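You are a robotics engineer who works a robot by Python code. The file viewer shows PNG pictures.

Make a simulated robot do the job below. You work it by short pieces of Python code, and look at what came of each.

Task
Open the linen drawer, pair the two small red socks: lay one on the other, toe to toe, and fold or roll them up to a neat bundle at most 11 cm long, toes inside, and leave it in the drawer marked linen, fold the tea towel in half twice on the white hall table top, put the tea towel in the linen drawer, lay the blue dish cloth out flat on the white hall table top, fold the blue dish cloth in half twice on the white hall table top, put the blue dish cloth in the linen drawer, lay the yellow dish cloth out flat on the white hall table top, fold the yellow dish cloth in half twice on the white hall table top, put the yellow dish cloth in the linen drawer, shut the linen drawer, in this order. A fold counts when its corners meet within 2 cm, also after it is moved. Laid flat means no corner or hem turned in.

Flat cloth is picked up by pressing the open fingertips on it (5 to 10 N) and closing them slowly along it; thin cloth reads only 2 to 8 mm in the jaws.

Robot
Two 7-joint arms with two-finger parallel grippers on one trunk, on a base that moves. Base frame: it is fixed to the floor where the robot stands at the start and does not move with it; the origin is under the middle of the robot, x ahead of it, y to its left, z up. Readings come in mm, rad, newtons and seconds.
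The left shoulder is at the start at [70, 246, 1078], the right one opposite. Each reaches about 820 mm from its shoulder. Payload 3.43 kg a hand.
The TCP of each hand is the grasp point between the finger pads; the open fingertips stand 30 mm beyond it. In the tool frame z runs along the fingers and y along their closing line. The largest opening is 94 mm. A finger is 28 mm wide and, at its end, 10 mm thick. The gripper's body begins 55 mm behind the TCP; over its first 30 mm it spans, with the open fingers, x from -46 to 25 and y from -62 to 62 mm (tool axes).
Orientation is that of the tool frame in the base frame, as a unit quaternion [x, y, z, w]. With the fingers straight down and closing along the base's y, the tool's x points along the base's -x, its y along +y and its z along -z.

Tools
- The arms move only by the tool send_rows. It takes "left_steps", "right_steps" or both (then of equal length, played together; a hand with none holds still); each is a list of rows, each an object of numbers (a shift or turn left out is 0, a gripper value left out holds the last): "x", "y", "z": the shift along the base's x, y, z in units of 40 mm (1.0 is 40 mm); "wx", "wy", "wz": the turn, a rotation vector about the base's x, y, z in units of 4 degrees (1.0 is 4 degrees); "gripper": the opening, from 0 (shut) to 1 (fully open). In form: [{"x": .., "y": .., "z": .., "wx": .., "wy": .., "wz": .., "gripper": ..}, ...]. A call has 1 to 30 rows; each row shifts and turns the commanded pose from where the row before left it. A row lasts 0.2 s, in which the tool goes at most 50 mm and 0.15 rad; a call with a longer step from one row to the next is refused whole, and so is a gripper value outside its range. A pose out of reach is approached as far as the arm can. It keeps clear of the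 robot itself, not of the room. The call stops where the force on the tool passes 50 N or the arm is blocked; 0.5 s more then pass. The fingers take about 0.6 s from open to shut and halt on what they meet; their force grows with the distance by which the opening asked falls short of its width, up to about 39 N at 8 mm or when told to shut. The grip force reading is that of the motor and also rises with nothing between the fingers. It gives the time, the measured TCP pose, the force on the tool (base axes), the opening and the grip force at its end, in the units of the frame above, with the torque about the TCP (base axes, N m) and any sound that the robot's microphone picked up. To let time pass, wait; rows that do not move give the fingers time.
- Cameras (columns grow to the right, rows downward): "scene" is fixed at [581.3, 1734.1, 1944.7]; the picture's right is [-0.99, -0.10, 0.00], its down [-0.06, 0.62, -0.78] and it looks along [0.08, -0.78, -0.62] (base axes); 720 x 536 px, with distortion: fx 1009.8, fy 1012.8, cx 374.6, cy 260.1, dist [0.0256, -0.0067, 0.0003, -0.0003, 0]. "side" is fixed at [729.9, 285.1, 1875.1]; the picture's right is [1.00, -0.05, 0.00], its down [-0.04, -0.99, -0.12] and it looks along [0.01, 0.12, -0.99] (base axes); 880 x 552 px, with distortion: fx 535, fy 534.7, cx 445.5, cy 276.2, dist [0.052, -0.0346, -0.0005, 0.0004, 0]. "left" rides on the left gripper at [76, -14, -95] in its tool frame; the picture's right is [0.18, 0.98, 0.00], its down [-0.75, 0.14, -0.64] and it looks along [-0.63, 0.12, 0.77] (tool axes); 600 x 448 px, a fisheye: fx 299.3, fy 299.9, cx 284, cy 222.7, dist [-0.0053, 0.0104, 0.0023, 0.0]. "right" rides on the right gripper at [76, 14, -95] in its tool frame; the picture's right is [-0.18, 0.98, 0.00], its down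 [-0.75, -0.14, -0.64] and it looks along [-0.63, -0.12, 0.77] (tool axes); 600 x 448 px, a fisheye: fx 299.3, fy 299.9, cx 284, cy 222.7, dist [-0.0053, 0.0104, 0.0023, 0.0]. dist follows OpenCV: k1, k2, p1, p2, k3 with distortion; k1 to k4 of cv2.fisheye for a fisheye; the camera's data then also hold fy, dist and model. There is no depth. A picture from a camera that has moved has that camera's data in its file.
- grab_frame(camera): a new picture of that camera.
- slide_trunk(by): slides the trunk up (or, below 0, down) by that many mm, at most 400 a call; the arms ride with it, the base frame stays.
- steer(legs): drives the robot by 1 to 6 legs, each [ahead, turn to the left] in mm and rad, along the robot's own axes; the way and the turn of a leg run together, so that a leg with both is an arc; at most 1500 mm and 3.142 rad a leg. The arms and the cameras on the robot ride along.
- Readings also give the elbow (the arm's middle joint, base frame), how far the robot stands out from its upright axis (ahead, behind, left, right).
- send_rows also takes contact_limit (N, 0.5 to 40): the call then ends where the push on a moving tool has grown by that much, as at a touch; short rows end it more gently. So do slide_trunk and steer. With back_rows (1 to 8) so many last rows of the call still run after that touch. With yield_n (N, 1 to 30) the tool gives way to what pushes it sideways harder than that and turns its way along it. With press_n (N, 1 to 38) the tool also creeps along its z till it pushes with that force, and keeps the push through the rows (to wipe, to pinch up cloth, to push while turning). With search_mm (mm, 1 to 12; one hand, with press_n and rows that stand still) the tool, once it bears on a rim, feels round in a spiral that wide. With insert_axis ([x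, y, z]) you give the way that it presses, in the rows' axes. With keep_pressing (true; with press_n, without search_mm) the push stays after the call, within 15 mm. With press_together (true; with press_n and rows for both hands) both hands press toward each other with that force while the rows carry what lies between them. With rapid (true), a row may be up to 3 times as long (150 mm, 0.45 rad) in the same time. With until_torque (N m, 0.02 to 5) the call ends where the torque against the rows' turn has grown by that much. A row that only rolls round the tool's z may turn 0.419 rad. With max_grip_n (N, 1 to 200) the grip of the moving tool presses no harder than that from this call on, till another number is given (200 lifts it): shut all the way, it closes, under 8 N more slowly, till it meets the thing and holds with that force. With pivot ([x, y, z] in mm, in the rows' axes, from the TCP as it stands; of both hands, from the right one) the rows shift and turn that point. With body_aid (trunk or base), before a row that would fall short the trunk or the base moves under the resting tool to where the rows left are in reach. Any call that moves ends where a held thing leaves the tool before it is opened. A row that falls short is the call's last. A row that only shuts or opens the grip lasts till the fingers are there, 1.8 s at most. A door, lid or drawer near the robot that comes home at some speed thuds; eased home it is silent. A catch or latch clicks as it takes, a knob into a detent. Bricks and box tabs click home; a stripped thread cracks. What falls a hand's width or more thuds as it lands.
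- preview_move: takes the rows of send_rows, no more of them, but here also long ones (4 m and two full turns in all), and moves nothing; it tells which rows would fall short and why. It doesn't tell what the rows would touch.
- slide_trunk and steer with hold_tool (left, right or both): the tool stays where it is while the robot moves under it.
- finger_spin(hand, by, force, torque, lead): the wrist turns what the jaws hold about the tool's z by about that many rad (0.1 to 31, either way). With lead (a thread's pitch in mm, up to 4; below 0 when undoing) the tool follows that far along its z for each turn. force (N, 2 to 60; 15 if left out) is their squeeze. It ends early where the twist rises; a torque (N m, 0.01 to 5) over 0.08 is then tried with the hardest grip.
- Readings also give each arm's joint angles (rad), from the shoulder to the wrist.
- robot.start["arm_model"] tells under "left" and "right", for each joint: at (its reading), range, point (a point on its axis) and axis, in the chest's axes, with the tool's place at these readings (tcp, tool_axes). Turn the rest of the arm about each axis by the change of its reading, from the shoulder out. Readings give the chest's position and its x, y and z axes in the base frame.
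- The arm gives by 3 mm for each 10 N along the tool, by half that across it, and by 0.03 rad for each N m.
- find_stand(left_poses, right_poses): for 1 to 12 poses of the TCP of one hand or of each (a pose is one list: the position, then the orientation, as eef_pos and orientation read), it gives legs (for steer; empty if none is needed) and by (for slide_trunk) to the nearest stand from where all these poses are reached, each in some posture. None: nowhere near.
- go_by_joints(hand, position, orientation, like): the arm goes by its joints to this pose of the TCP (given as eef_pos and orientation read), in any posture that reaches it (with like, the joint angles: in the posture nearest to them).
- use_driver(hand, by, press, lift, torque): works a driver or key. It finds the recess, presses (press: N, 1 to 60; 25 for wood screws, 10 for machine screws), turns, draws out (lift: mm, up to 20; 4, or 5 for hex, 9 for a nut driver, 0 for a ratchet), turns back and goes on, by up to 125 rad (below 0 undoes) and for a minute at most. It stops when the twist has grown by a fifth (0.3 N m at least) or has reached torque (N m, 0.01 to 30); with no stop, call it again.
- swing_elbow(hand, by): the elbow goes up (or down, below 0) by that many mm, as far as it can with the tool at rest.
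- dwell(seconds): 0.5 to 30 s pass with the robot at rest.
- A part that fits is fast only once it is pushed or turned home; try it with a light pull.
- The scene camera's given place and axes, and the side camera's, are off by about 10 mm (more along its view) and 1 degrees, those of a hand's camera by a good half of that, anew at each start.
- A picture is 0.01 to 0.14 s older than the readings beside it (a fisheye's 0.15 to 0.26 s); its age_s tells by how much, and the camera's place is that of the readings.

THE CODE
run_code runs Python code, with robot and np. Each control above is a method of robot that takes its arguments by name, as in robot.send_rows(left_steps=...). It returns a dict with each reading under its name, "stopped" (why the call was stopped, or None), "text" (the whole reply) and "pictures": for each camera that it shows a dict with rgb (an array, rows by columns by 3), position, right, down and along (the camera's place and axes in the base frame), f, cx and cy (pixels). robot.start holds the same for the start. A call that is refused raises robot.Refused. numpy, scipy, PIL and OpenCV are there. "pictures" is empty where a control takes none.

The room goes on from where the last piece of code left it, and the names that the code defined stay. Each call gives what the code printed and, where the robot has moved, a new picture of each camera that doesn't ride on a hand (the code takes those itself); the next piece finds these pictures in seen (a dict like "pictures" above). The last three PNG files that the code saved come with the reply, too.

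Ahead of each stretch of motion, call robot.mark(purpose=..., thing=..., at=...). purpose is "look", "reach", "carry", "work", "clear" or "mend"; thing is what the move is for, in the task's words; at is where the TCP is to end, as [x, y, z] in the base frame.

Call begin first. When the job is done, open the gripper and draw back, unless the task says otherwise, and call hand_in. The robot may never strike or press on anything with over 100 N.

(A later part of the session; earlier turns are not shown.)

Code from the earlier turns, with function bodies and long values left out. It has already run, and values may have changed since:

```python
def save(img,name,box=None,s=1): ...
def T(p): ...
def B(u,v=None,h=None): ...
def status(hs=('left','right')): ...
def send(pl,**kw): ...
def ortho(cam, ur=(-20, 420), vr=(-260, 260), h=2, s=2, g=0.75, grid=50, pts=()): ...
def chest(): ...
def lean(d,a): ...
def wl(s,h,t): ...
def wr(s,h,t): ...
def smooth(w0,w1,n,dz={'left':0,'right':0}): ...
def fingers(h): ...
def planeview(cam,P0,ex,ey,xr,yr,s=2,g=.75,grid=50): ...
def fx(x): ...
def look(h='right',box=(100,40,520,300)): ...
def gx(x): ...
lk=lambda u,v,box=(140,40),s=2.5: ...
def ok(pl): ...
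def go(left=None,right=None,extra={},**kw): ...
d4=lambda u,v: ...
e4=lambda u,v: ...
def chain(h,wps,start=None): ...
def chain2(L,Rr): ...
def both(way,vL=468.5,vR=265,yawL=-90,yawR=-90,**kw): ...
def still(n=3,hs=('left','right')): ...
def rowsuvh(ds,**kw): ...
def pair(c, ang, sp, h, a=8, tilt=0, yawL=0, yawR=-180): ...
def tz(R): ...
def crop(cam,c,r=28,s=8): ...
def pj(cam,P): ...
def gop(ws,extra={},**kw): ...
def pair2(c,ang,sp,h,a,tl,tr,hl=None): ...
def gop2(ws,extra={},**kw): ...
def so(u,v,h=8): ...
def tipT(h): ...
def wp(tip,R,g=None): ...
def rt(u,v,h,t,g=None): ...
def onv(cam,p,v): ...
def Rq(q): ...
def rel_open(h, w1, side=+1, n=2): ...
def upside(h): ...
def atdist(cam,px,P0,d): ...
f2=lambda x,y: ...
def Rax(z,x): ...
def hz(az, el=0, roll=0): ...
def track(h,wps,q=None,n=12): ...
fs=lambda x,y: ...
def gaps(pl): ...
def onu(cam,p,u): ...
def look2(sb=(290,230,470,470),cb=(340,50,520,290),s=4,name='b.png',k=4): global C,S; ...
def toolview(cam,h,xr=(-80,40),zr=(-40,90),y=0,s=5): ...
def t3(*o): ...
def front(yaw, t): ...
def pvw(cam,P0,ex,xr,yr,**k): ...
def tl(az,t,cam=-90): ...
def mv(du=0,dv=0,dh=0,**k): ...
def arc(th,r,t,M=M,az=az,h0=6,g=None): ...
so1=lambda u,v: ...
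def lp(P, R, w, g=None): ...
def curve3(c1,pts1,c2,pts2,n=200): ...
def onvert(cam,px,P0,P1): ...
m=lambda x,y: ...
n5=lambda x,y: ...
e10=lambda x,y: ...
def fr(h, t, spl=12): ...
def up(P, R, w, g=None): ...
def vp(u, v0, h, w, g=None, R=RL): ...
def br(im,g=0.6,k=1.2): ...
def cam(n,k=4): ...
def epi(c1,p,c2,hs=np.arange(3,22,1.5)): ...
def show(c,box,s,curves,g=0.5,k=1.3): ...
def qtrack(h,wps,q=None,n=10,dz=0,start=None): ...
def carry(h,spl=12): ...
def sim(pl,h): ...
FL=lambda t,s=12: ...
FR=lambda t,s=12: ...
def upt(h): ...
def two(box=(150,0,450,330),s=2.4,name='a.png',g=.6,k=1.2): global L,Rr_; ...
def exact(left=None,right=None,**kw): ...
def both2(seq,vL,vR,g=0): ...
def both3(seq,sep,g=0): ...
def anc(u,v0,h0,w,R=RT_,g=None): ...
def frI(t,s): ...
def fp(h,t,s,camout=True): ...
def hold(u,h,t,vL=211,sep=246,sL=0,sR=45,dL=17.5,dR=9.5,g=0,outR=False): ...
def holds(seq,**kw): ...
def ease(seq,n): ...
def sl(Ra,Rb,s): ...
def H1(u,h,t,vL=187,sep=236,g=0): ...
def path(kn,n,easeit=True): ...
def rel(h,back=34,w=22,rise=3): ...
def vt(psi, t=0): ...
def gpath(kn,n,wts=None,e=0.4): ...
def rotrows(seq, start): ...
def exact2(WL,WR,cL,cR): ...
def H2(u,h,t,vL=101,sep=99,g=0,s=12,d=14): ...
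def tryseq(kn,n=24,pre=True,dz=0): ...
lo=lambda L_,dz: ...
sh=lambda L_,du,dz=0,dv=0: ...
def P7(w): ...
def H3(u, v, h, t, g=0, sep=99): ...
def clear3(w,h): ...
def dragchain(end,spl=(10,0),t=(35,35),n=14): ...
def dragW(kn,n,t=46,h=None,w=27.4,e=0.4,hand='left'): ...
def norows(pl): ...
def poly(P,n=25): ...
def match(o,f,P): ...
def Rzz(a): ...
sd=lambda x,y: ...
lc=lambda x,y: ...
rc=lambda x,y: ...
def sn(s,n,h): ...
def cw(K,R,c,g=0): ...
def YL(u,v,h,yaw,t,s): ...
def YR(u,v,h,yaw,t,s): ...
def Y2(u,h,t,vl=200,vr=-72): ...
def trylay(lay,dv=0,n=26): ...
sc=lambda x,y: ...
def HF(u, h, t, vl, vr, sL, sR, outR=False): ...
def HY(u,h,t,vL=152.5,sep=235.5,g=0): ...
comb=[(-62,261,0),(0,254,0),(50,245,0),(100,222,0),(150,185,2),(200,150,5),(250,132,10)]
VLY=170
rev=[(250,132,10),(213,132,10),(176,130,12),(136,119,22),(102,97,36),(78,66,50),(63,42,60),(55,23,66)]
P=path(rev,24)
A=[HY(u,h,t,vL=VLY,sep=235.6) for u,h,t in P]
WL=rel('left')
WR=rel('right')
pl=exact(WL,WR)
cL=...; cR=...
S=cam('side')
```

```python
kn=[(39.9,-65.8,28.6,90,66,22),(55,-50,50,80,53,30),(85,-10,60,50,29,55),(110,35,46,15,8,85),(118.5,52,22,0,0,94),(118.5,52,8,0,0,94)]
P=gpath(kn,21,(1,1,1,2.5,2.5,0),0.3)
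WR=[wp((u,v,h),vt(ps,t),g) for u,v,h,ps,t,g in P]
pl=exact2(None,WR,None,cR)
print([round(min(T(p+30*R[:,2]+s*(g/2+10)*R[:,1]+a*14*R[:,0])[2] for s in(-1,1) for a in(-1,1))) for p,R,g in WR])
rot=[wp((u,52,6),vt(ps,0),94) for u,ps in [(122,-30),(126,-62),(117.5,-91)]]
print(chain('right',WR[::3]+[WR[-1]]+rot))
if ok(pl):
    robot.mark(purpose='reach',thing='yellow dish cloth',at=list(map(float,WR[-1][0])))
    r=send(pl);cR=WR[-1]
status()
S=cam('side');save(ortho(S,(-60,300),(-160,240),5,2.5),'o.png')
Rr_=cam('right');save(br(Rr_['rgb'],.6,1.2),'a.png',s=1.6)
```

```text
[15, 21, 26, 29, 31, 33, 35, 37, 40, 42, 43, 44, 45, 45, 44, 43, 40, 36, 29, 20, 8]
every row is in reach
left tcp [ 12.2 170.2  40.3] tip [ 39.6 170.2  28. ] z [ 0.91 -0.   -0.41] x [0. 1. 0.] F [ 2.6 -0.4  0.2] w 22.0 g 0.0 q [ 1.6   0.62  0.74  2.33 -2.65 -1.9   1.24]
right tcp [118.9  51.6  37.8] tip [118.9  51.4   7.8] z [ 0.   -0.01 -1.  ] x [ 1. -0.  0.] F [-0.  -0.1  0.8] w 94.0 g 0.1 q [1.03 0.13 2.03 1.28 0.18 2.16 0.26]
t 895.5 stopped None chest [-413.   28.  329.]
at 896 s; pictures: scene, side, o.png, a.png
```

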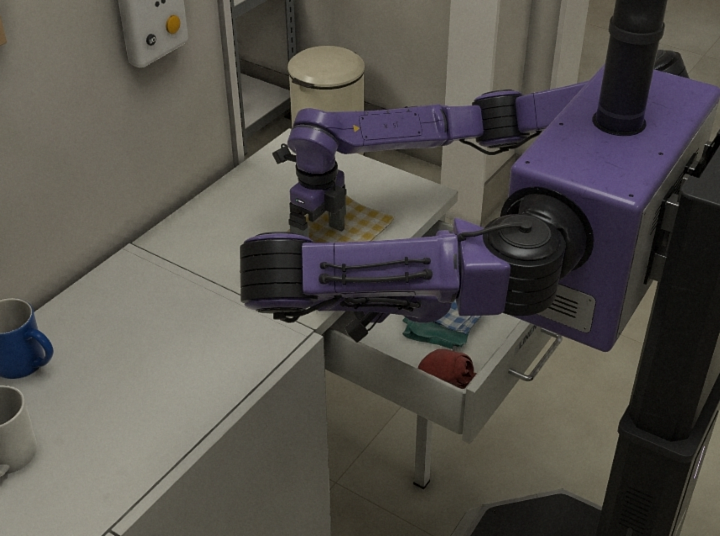

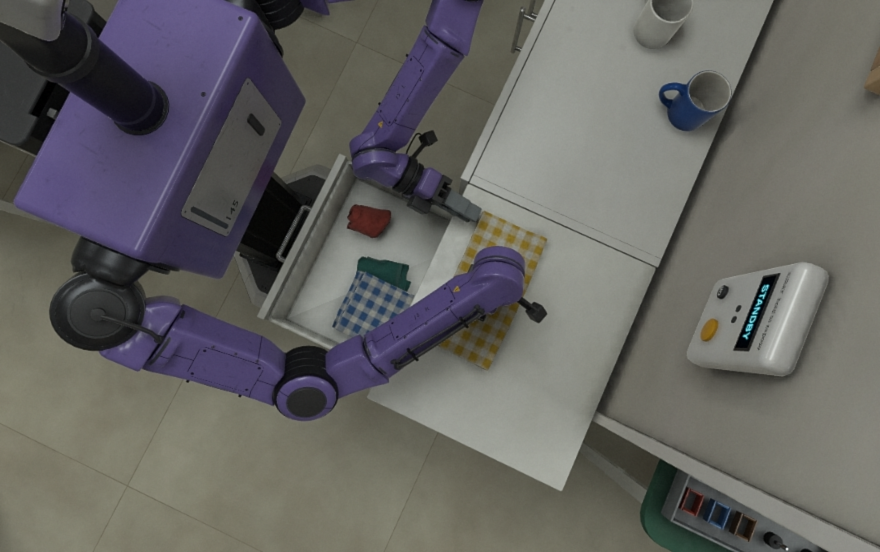

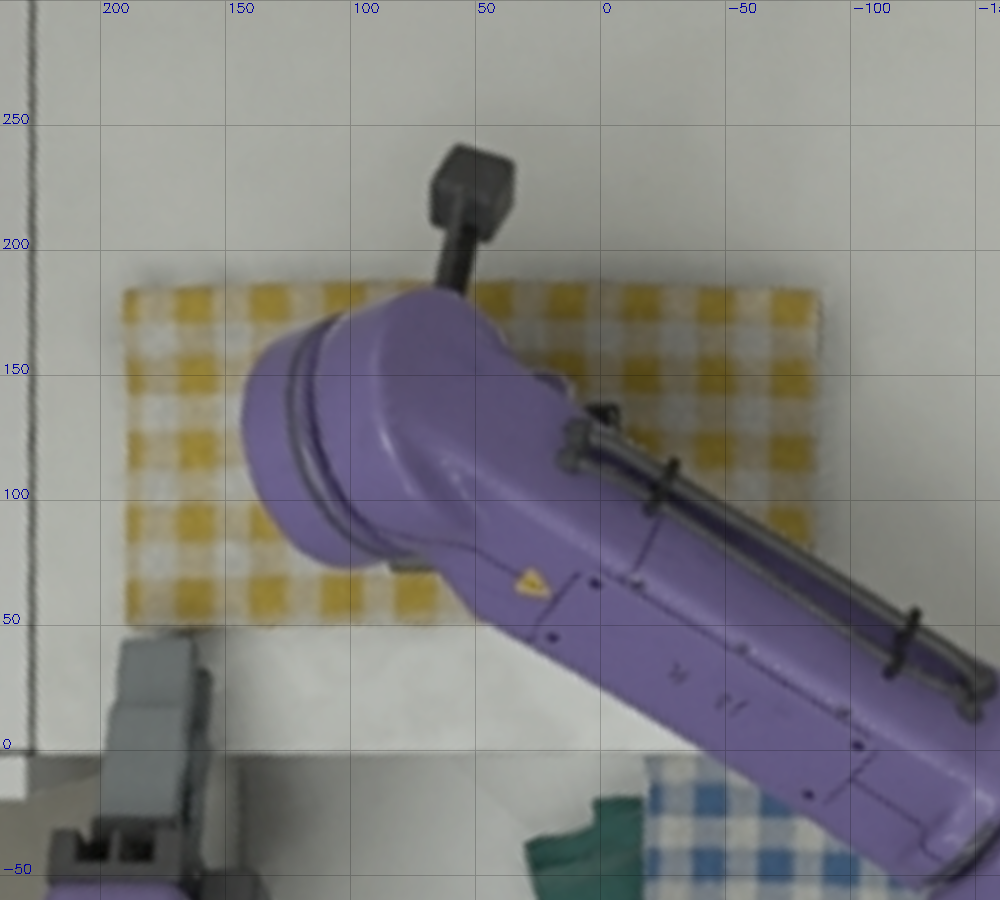

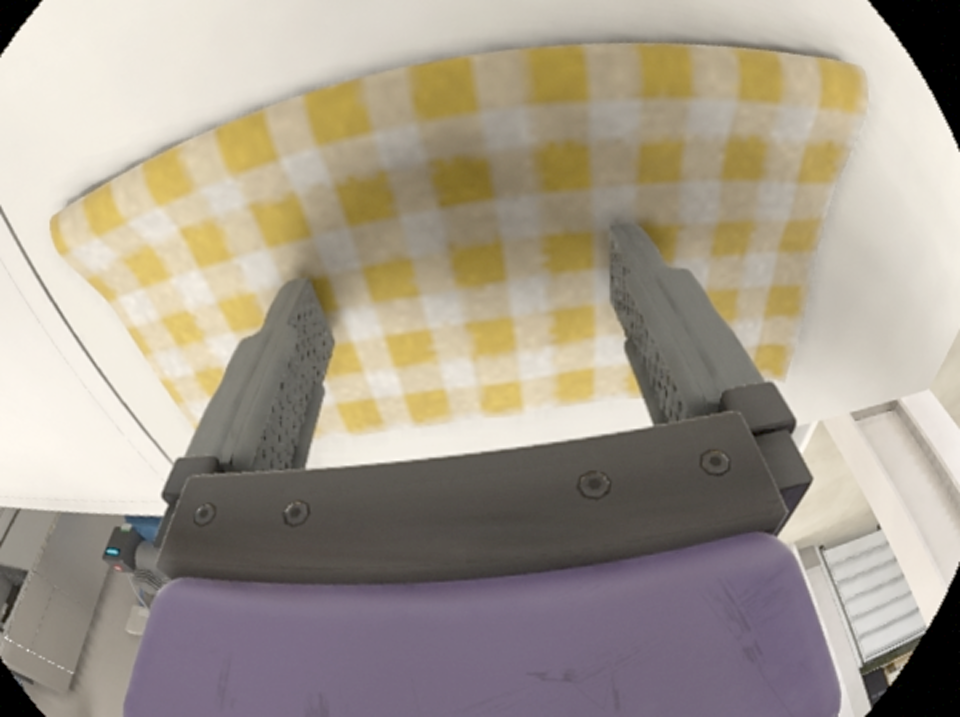

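```python
seq=[(118.5,52,0)]*3+[(118.5+7.5*min(1,-p/62),52,p) for p in (-2,-5,-9,-14,-19,-24,-29,-34,-39,-44,-49,-54,-58,-62)]
rows=rotrows(seq,(118.5,52,0))
robot.mark(purpose='work',thing='yellow dish cloth',at=list(map(float,B(126,52,36))))
r=send({'right_steps':rows},press_n=7)
status()
S=cam('side');save(ortho(S,(-60,300),(-160,240),5,2.5),'o.png')
two((0,0,600,448),1.25)
```

```text
left tcp [ 11.3 170.1  40.7] tip [ 38.7 170.1  28.4] z [ 0.91 -0.   -0.41] x [0. 1. 0.] F [ 2.7 -0.5  0.1] w 22.0 g 0.1 q [ 1.6   0.62  0.74  2.33 -2.65 -1.9   1.24]
right tcp [125.6  50.9  34.8] tip [125.5  51.    4.8] z [-0.  0. -1.] x [ 0.48 -0.88 -0.  ] F [ 0.3 -0.1  6.1] w 94.0 g 0.2 q [ 0.93  0.06  2.2   1.24 -0.06  2.26  1.17]
t 899.5 stopped None chest [-414.   28.  329.]
at 899 s; pictures: scene, side, o.png, a.png
```

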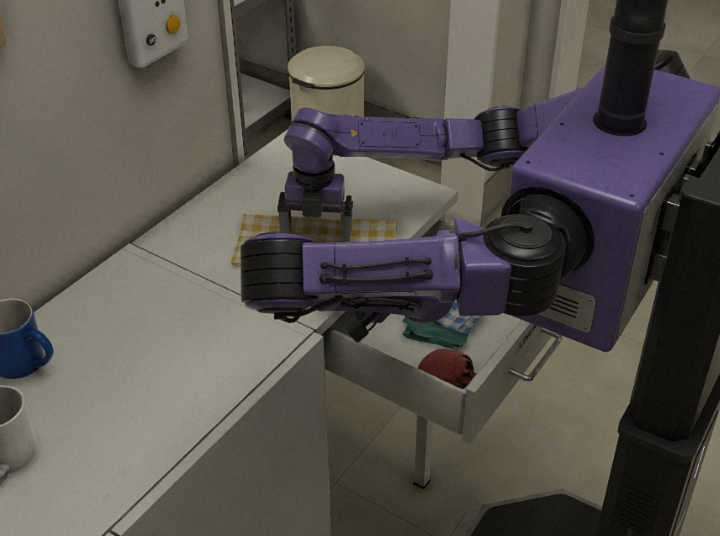

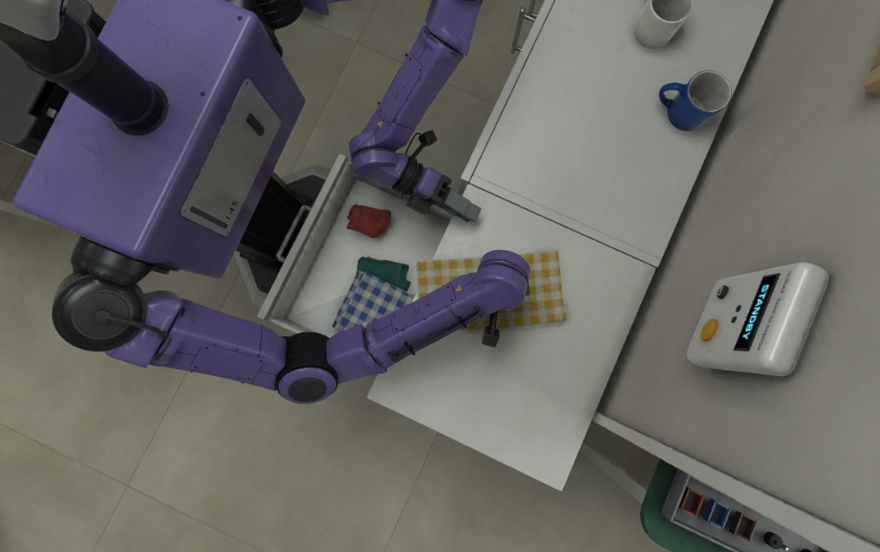

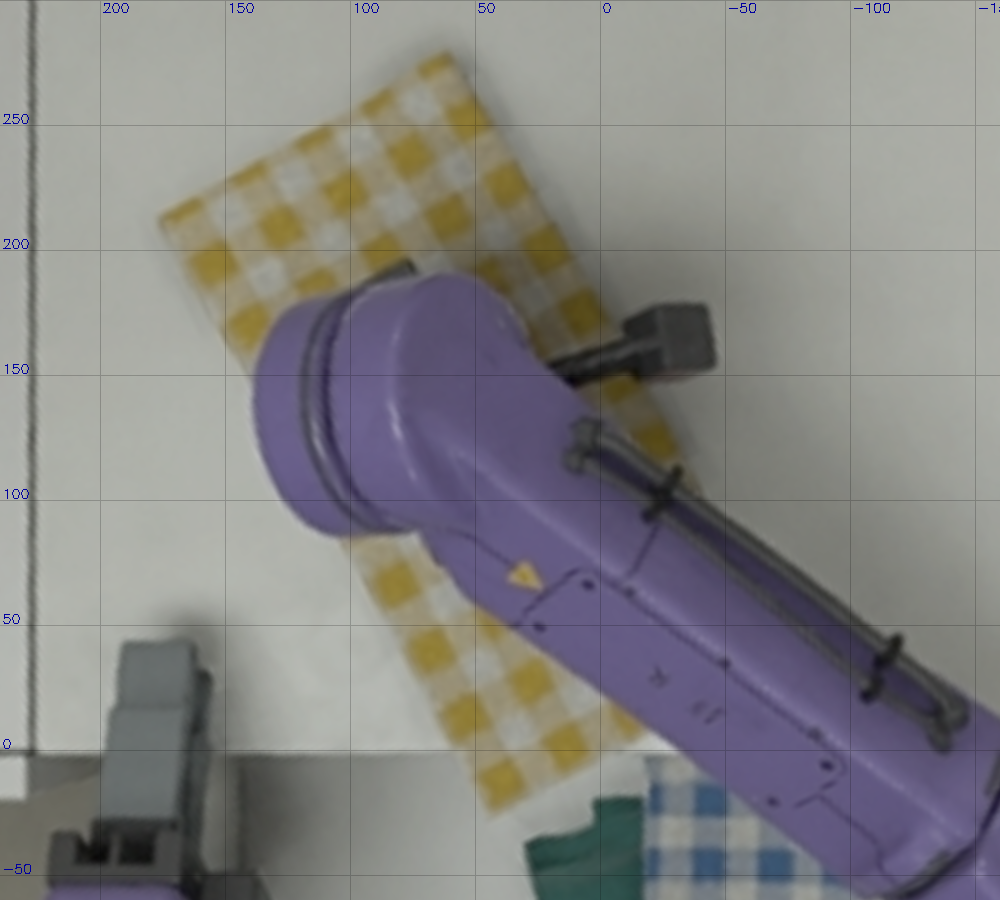

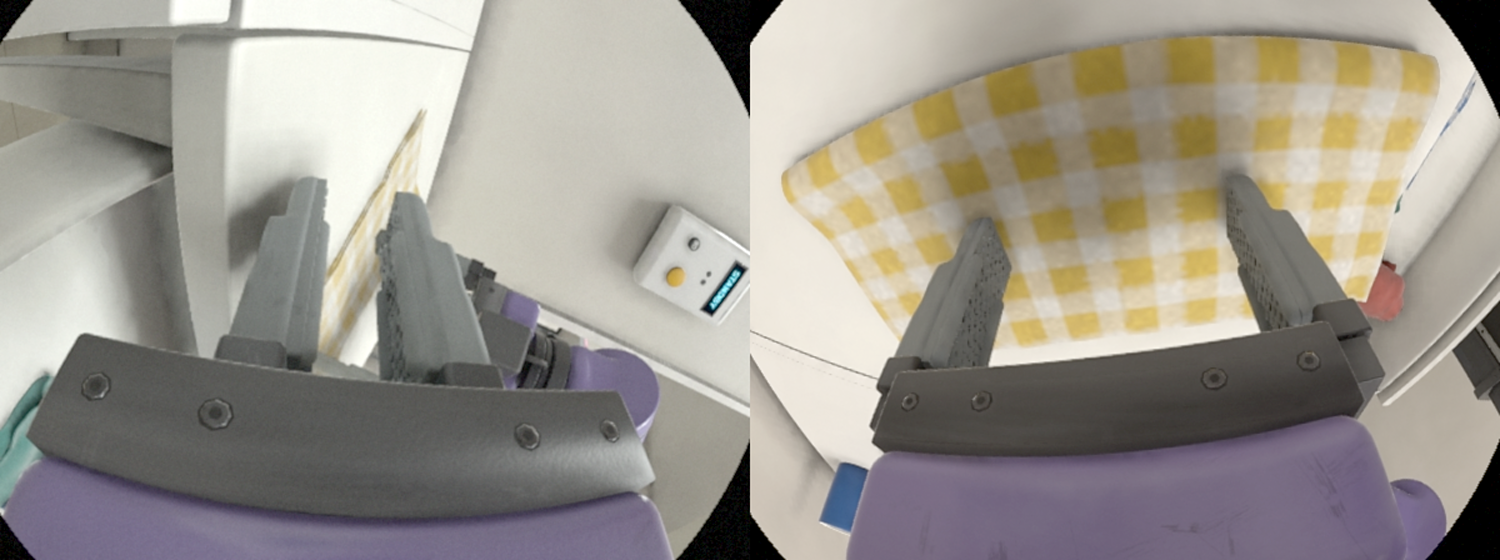

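```python
seq=[(125.5-9.5*(s**1.5),51,-30.2*s) for s in (.1,.23,.38,.53,.68,.81,.92,1.0)]
rows=rotrows(seq,(125.5,51,0))
robot.mark(purpose='work',thing='yellow dish cloth',at=list(map(float,B(116,51,35))))
r=send({'right_steps':rows},press_n=7)
status()
S=cam('side');save(ortho(S,(-60,300),(-160,240),5,2.5),'o.png')
two((0,0,600,448),1.25)
```

```text
left tcp [ 11.4 170.2  40.7] tip [ 38.8 170.2  28.4] z [ 0.91 -0.   -0.41] x [0. 1. 0.] F [ 2.8 -0.5  0.2] w 22.0 g 0.1 q [ 1.6   0.62  0.74  2.33 -2.65 -1.9   1.24]
right tcp [116.8  51.   34.8] tip [116.8  51.    4.8] z [ 0.  0. -1.] x [-0.03 -1.   -0.  ] F [1.3 0.1 7.1] w 94.0 g 0.1 q [ 0.86  0.04  2.26  1.29 -0.2   2.34  1.63]
t 901.5 stopped None chest [-414.   28.  329.]
at 902 s; pictures: scene, side, o.png, a.png
```

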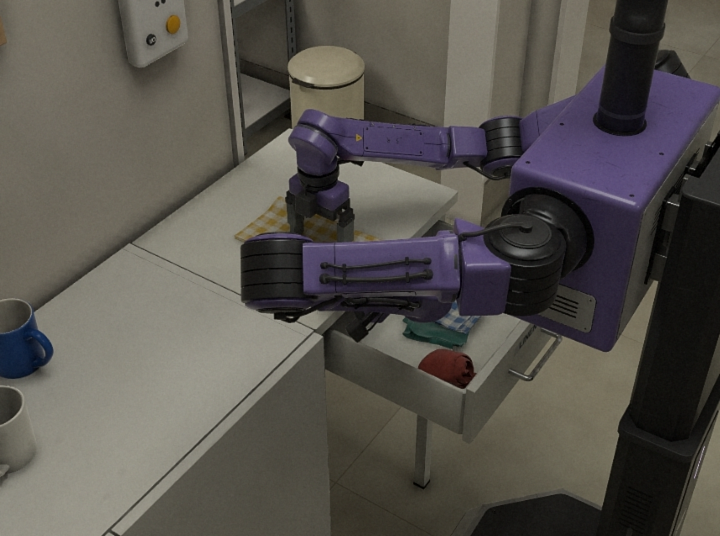

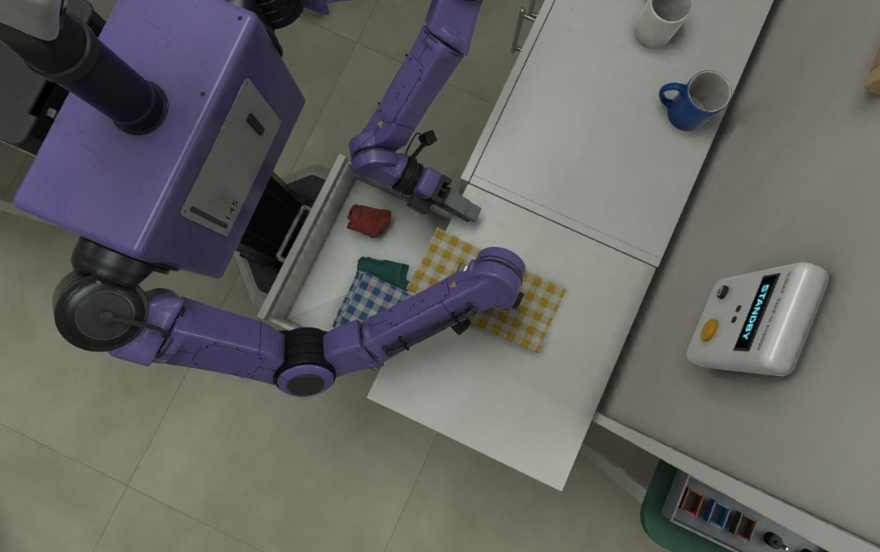

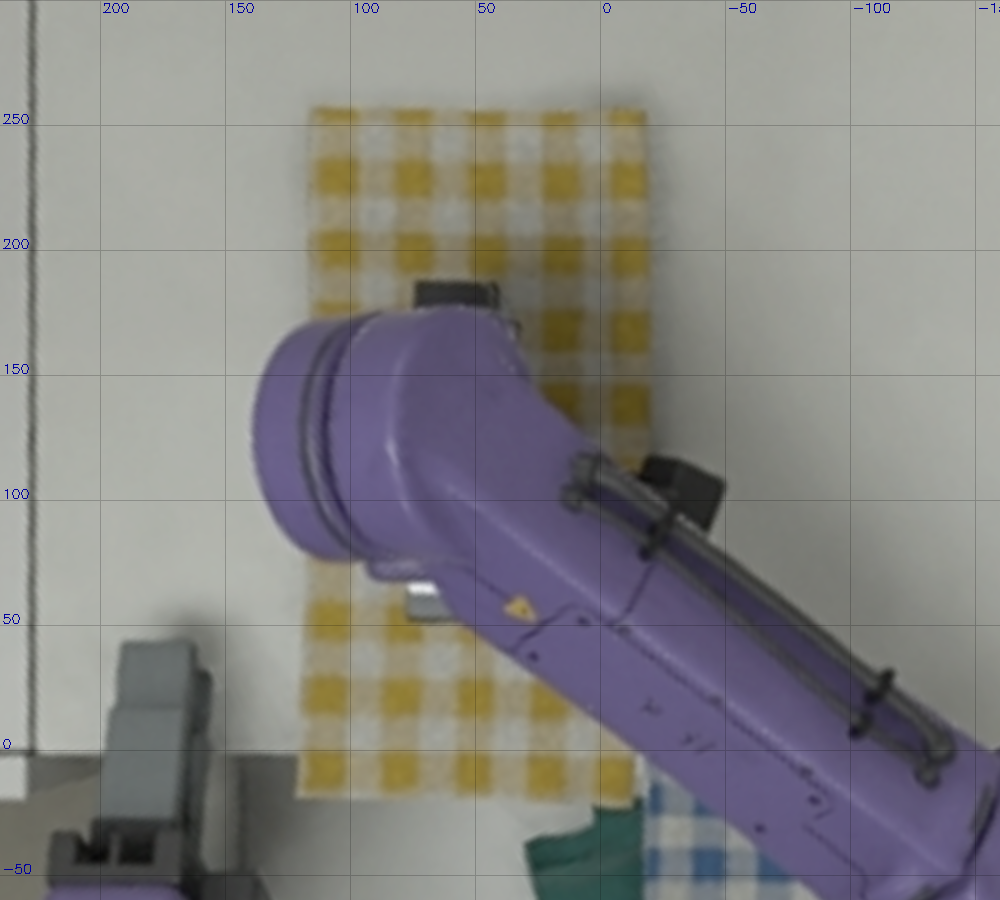

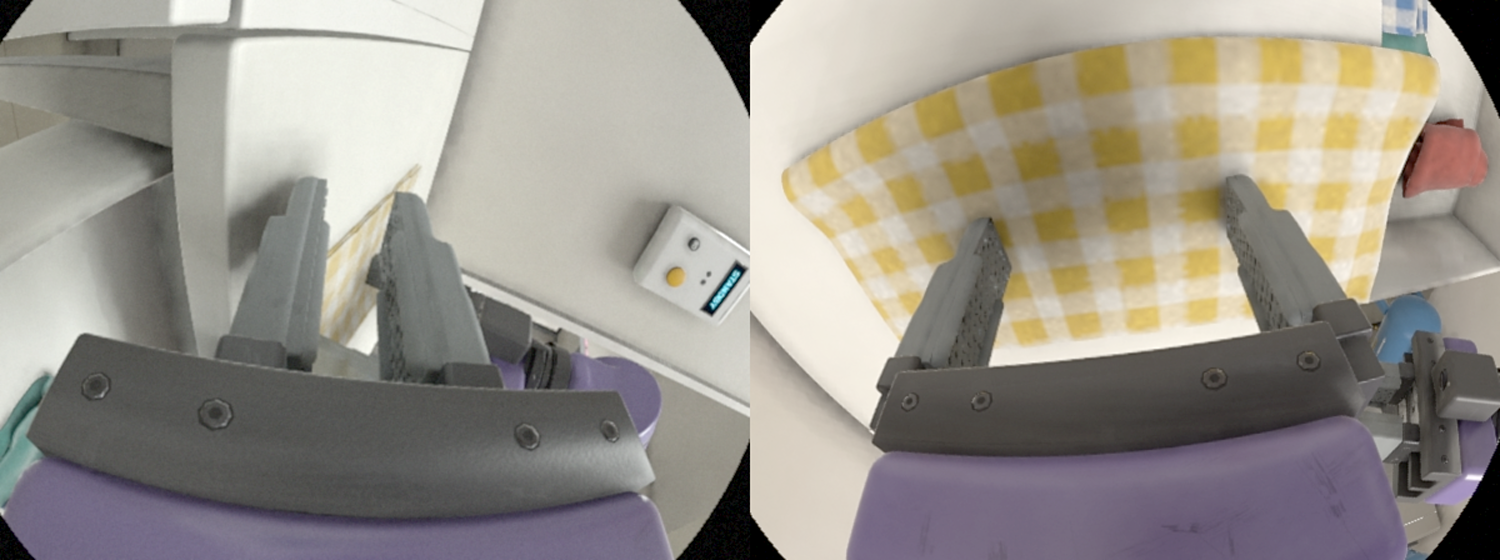

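```python
knR=[(116.8,51,4.8,0,0,94),(116.5,51,22,0,0,94),(90,42,50,14,3,75),(30,20,54,42,8,50),(-22,6,38,66,12,37),(-34,2.5,17,75,12,34),(-31,2.5,5.2,76,12,34)]
knL=[(38.8,170.2,28.4,66,0,22),(22,165,33,67,1.5,24),(-12,140,35,71,6,29),(-33,112,20,75,11,32),(-31,102,4.8,76,12,32)]
n=24
PR=gpath(knR,n,(1,1,1,2.5,2,0),0.4);PL=gpath(knL,n,(1,1,1,2.5,2,0),0.6)
WR=[wp((u,v,h),fp('right',t,s),g) for u,v,h,t,s,g in PR];WL=[wp((u,v,h),fp('left',t,s),g) for u,v,h,t,s,g in PL]
pl=exact(WL,WR)
def lowpts(W): 
    o=[]
    for p,R,g in W:
        c=[T(p+30*R[:,2]+s*(g/2+k)*R[:,1]+a*14*R[:,0]) for s in(-1,1) for a in(-1,1) for k in (0,10)]
        m=min(c,key=lambda x:x[2]);lo=[x for x in c if x[2]<m[2]+14];o.append((round(max(x[0] for x in lo)),round(m[2])))
    return o
print(lowpts(WR));print(lowpts(WL));print(gaps(pl));print(ok(pl))
lift2=[(-19.6,8,76),(-18,30,63),(-2,75,43),(10,135,22),(5,200,8),(-30,250,0),(-62,261,0)]
comb2=[(-62,261,0),(0,255,0),(50,244,0),(100,218,0),(145,182,2),(190,149,5),(230,133,10)]
rev2=[(230,133,10),(193,132,10),(158,130,12),(118,119,22),(84,97,36),(58,66,50),(40,43,60),(29,25,66)]
A=[H2(u,h,t,vL=102,sep=99.5) for u,h,t in lift2+comb2[1:]+rev2[1:]]
print(chain2(WL[3::4]+[a[0] for a in A],WR[3::4]+[a[1] for a in A]))
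```

```text
[(174, 13), (174, 22), (171, 28), (165, 33), (155, 36), (57, 38), (52, 37), (47, 36), (41, 34), (35, 33), (28, 32), (21, 30), (14, 29), (7, 28), (0, 26), (-8, 23), (-15, 19), (-21, 16), (-26, 12), (-30, 7), (-33, 1), (-35, -6), (-35, -14), (-32, -22)]
[(32, 10), (29, 11), (26, 11), (22, 12), (18, 13), (14, 13), (9, 13), (5, 13), (0, 12), (-5, 12), (-10, 12), (-14, 11), (-18, 11), (-23, 9), (-27, 6), (-30, 3), (-33, 0), (-34, -3), (-35, -6), (-34, -9), (-34, -13), (-33, -16), (-33, -19), (-32, -21)]
[147. 147. 148. 147. 146. 144. 143. 141. 139. 136. 133. 130. 126. 123. 119. 115. 110. 106. 103. 100.  98.  96.  94.  94.]
True
every row is in reach
at 902 s; pictures: scene, side
```

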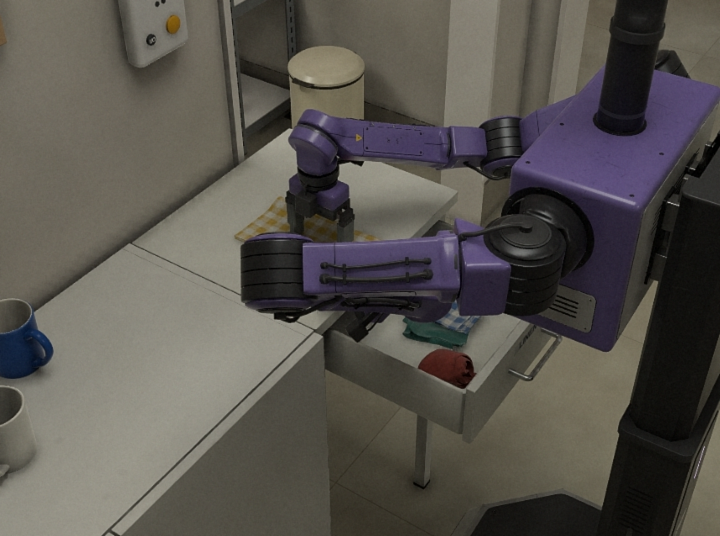

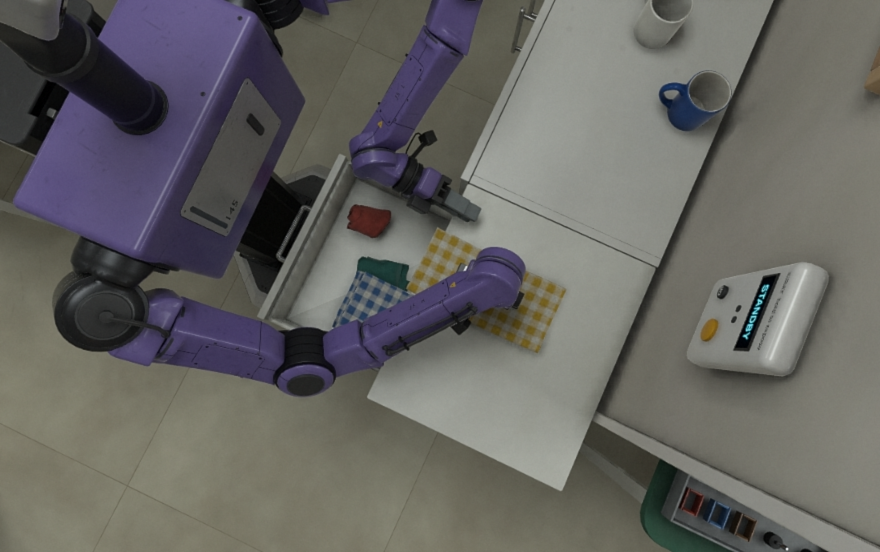

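```python
knR=[(116.8,51,4.8,0,0,94),(116.5,51,22,0,0,94),(90,42,52,14,3,75),(30,20,58,42,8,50),(-24,6,44,66,12,37),(-35,2.5,20,75,12,34),(-31,2.5,5.2,76,12,34)]
knL=[(38.8,170.2,28.4,66,0,22),(22,166,35,67,1.5,24),(-14,143,38,71,6,29),(-34,113,22,75,11,32),(-31,102,4.8,76,12,32)]
PR=gpath(knR,n,(1,1,1,2.5,2,0),0.4);PL=gpath(knL,n,(1,1,1,2.5,2,0),0.6)
WR=[wp((u,v,h),fp('right',t,s),g) for u,v,h,t,s,g in PR];WL=[wp((u,v,h),fp('left',t,s),g) for u,v,h,t,s,g in PL]
pl=exact(WL,WR)
print(lowpts(WR)[14:]);print(lowpts(WL)[9:]);print(gaps(pl).min())
if ok(pl):
    robot.mark(purpose='reach',thing='yellow dish cloth',at=list(map(float,WR[-1][0])))
    r=send(pl);cL,cR=WL[-1],WR[-1]
status();two()
S=cam('side');save(ortho(S,(-80,300),(-160,240),5,2.5),'o.png')
```

```text
[(-3, 30), (-11, 27), (-18, 24), (-24, 20), (-29, 17), (-33, 11), (-35, 3), (-37, -6), (-35, -14), (-32, -22)]
[(-8, 15), (-13, 15), (-17, 14), (-21, 13), (-25, 11), (-29, 8), (-32, 5), (-35, 1), (-35, -2), (-35, -5), (-35, -9), (-34, -12), (-34, -16), (-33, -19), (-32, -21)]
94.0
left tcp [-59.4 107.7  11.7] tip [-30.9 101.5   4.7] z [ 0.95 -0.21 -0.23] x [ 0.2   0.98 -0.05] F [2.2 0.5 0.4] w 31.0 g 0.0 q [ 1.47  0.22  0.55  2.26 -2.58 -2.37  1.75]
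right tcp [-60.   -4.    9.2] tip [-31.5   2.    2. ] z [ 0.95  0.2  -0.24] x [ 0.19 -0.98 -0.06] F [ 0.4 -2.9  4.6] w 33.8 g 0.0 q [ 0.17  0.68  1.73  2.2  -1.49  1.5   2.71]
t 906.8 stopped None chest [-413.   28.  330.]
at 907 s; pictures: scene, side, a.png, o.png
```

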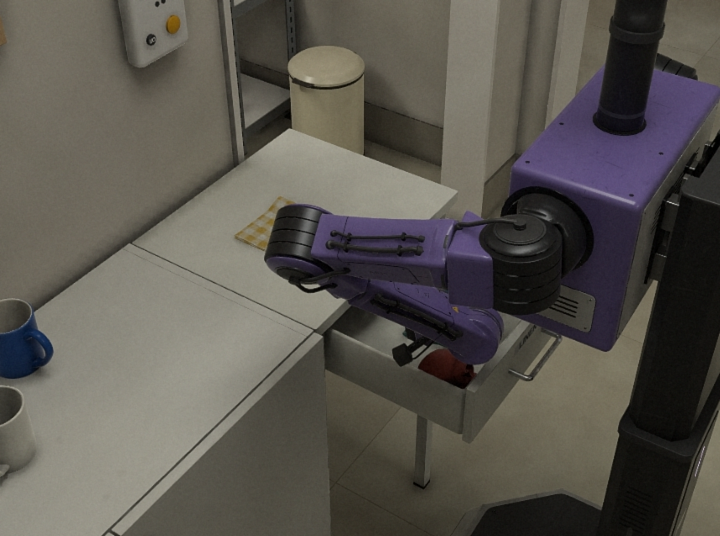

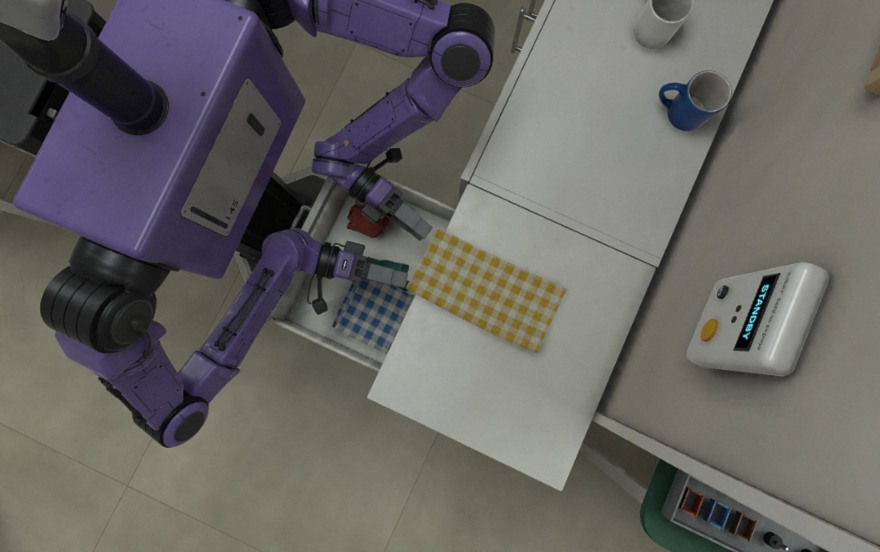

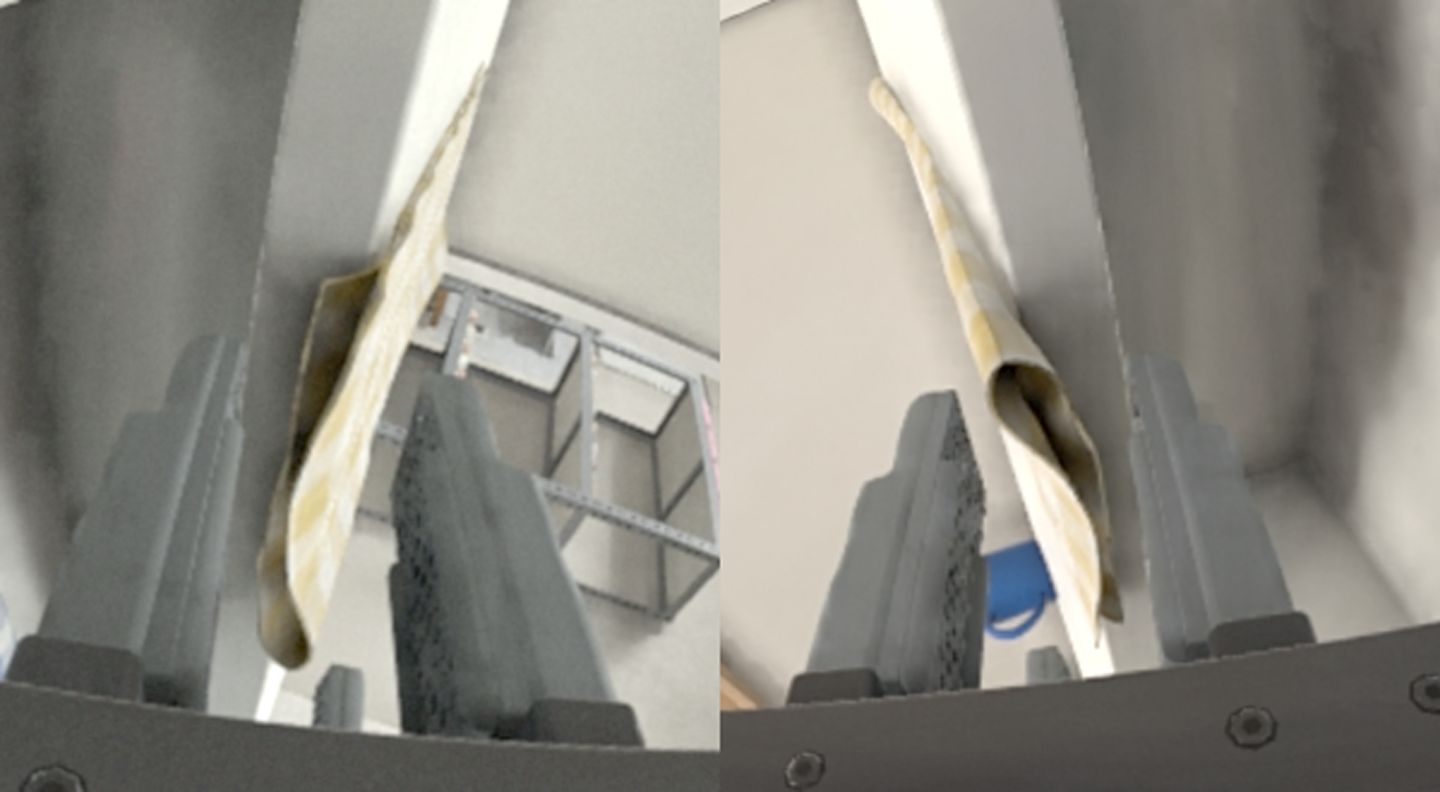

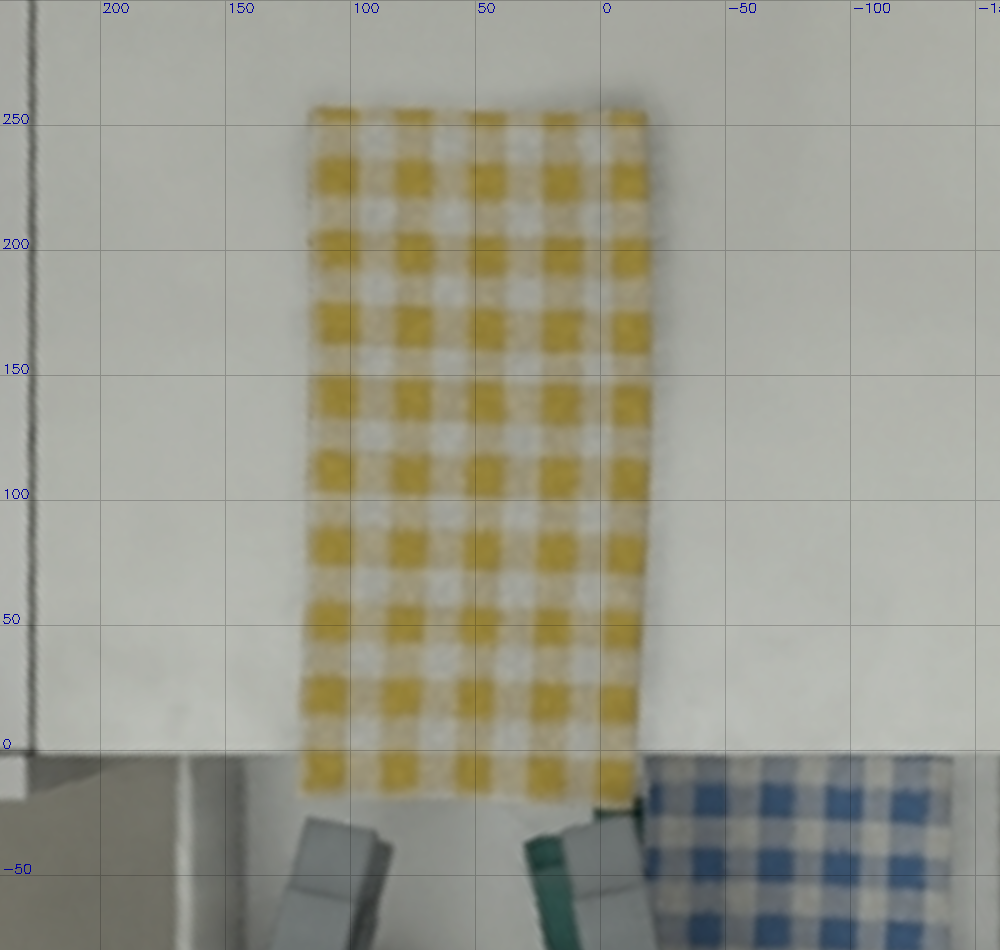

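```python
seq=[(-25,32),(-16,32),(-9,27),(-6.3,20),(-5.8,12),(-5.8,5),(-5.8,0),(-5.8,0)]
WL=[wp((u,102.5,4.5),fp('left',76,12),g) for u,g in seq]
WR=[wp((u,3.5,4.5),fp('right',76,12),g) for u,g in seq]
pl=exact(WL,WR)
print(gaps(pl))
if ok(pl):
    robot.mark(purpose='reach',thing='yellow dish cloth',at=list(map(float,WR[-1][0])))
    r=send(pl);cL,cR=WL[-1],WR[-1]
status();two()
S=cam('side');save(ortho(S,(-80,300),(-160,240),5,2.5),'o.png')
```

```text
[93. 93. 93. 93. 93. 93. 93. 93.]
left tcp [-33.9 108.9  12.8] tip [ -5.4 102.5   5.8] z [ 0.95 -0.21 -0.23] x [ 0.21  0.98 -0.05] F [3.3 0.2 2.4] w 2.5 g 39.1 q [ 1.58  0.17  0.51  2.23 -2.57 -2.26  1.77]
right tcp [-34.5  -2.7  11.9] tip [-6.   3.5  4.8] z [ 0.95  0.21 -0.24] x [ 0.2  -0.98 -0.05] F [ 0.6 -3.5  4.8] w 2.5 g 39.2 q [ 0.24  0.68  1.75  2.18 -1.4   1.46  2.72]
t 914.0 stopped None chest [-413.   28.  329.]
at 914 s; pictures: scene, side, a.png, o.png
```

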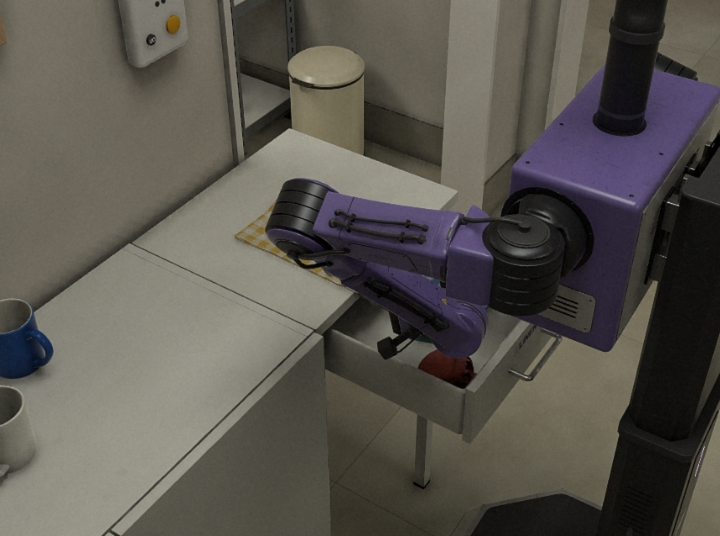

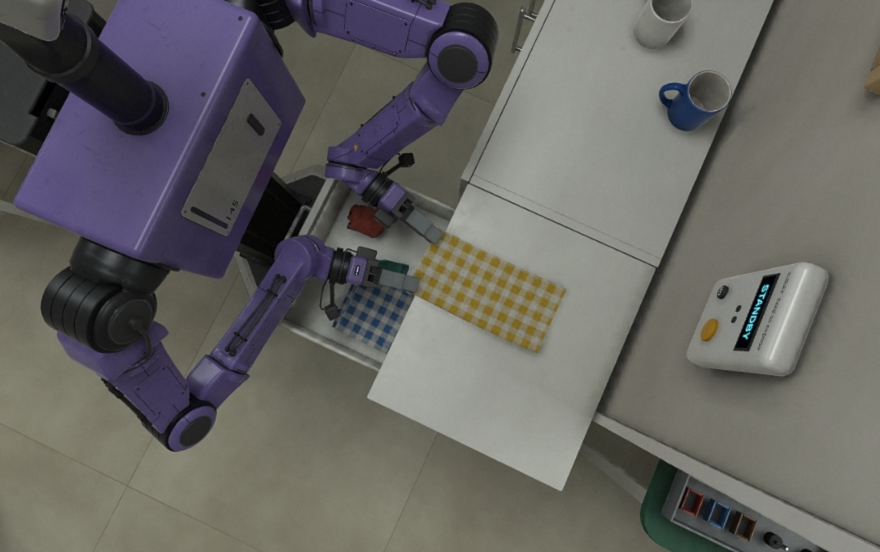

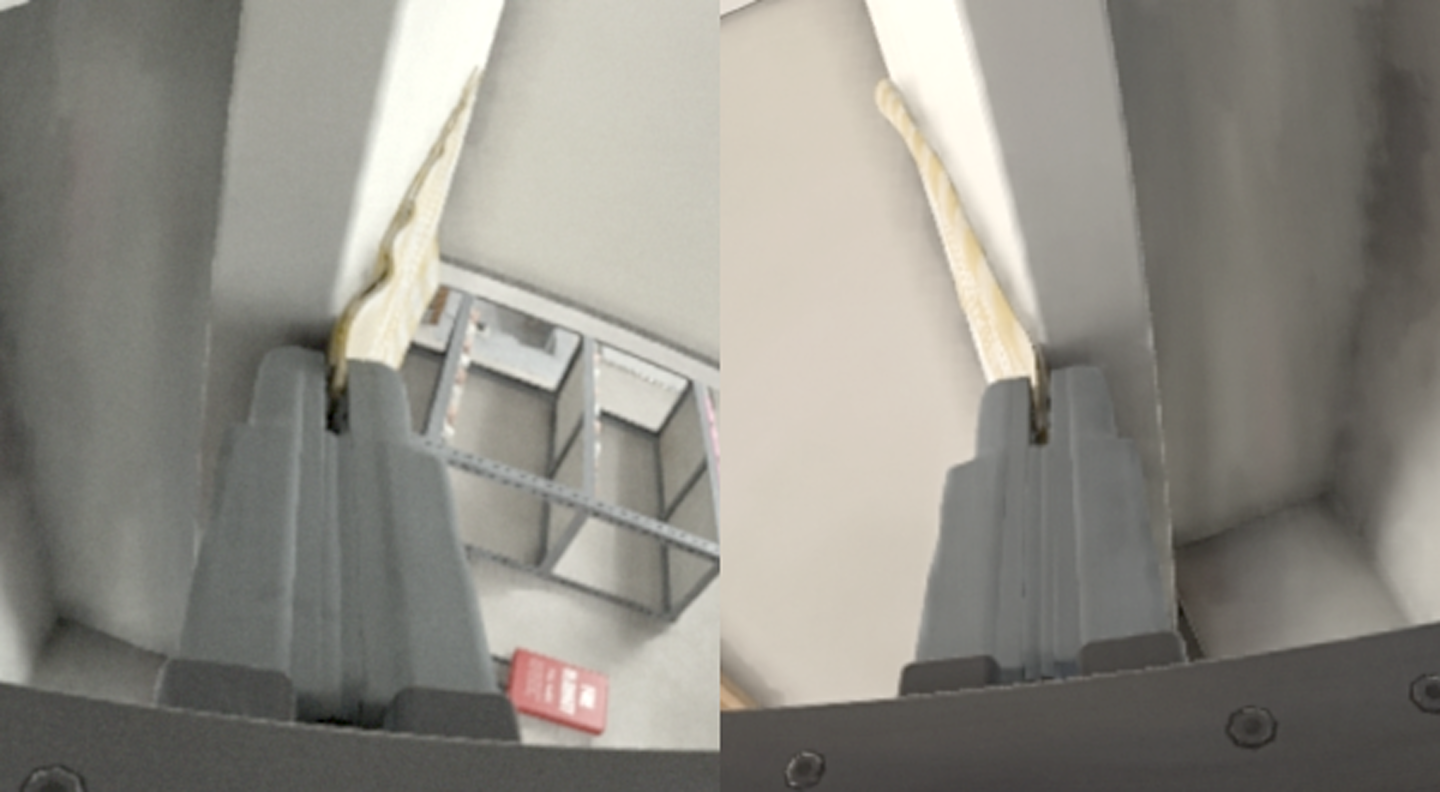

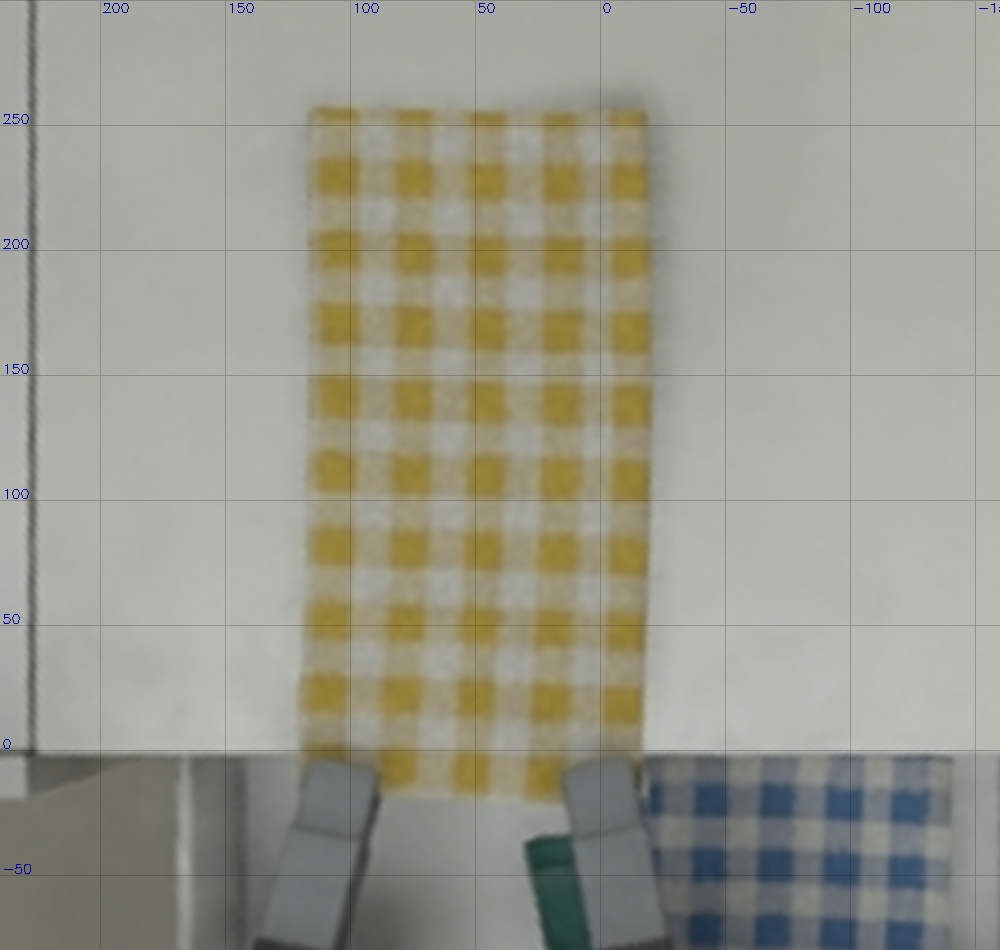

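```python
P=path([(-19.4,7.9,76)]+lift2[1:],22)
A=[H2(u,h,t,vL=102.5,sep=99) for u,h,t in P]
pl=norows(exact2([a[0] for a in A],[a[1] for a in A],cL,cR))
if ok(pl):
    robot.mark(purpose='work',thing='yellow dish cloth',at=list(map(float,A[-1][1][0])))
    r=send(pl);cL,cR=A[-1]
status();two((100,0,500,448),1.8)
S=cam('side');save(ortho(S,(-150,330),(-230,260),3,2),'o.png')
```

```text
left tcp [-62.3 109.5 276.7] tip [-62.1 103.3 247.3] z [ 0.01 -0.21 -0.98] x [ 0.01  0.98 -0.21] F [ 0.6 -0.3 -1.9] w 2.5 g 38.7 q [ 2.73  0.58  0.87  2.18 -0.28 -1.22 -0.23]
right tcp [-62.7  -2.5 276.3] tip [-62.8   3.9 247. ] z [-0.    0.22 -0.98] x [-0.   -0.98 -0.22] F [ 0.4  0.  -0.4] w 2.5 g 39.2 q [1.35 0.53 2.2  2.16 0.77 2.41 2.29]
t 919.0 stopped None chest [-413.   28.  329.]
at 922 s; pictures: scene, side, a.png, o.png
```

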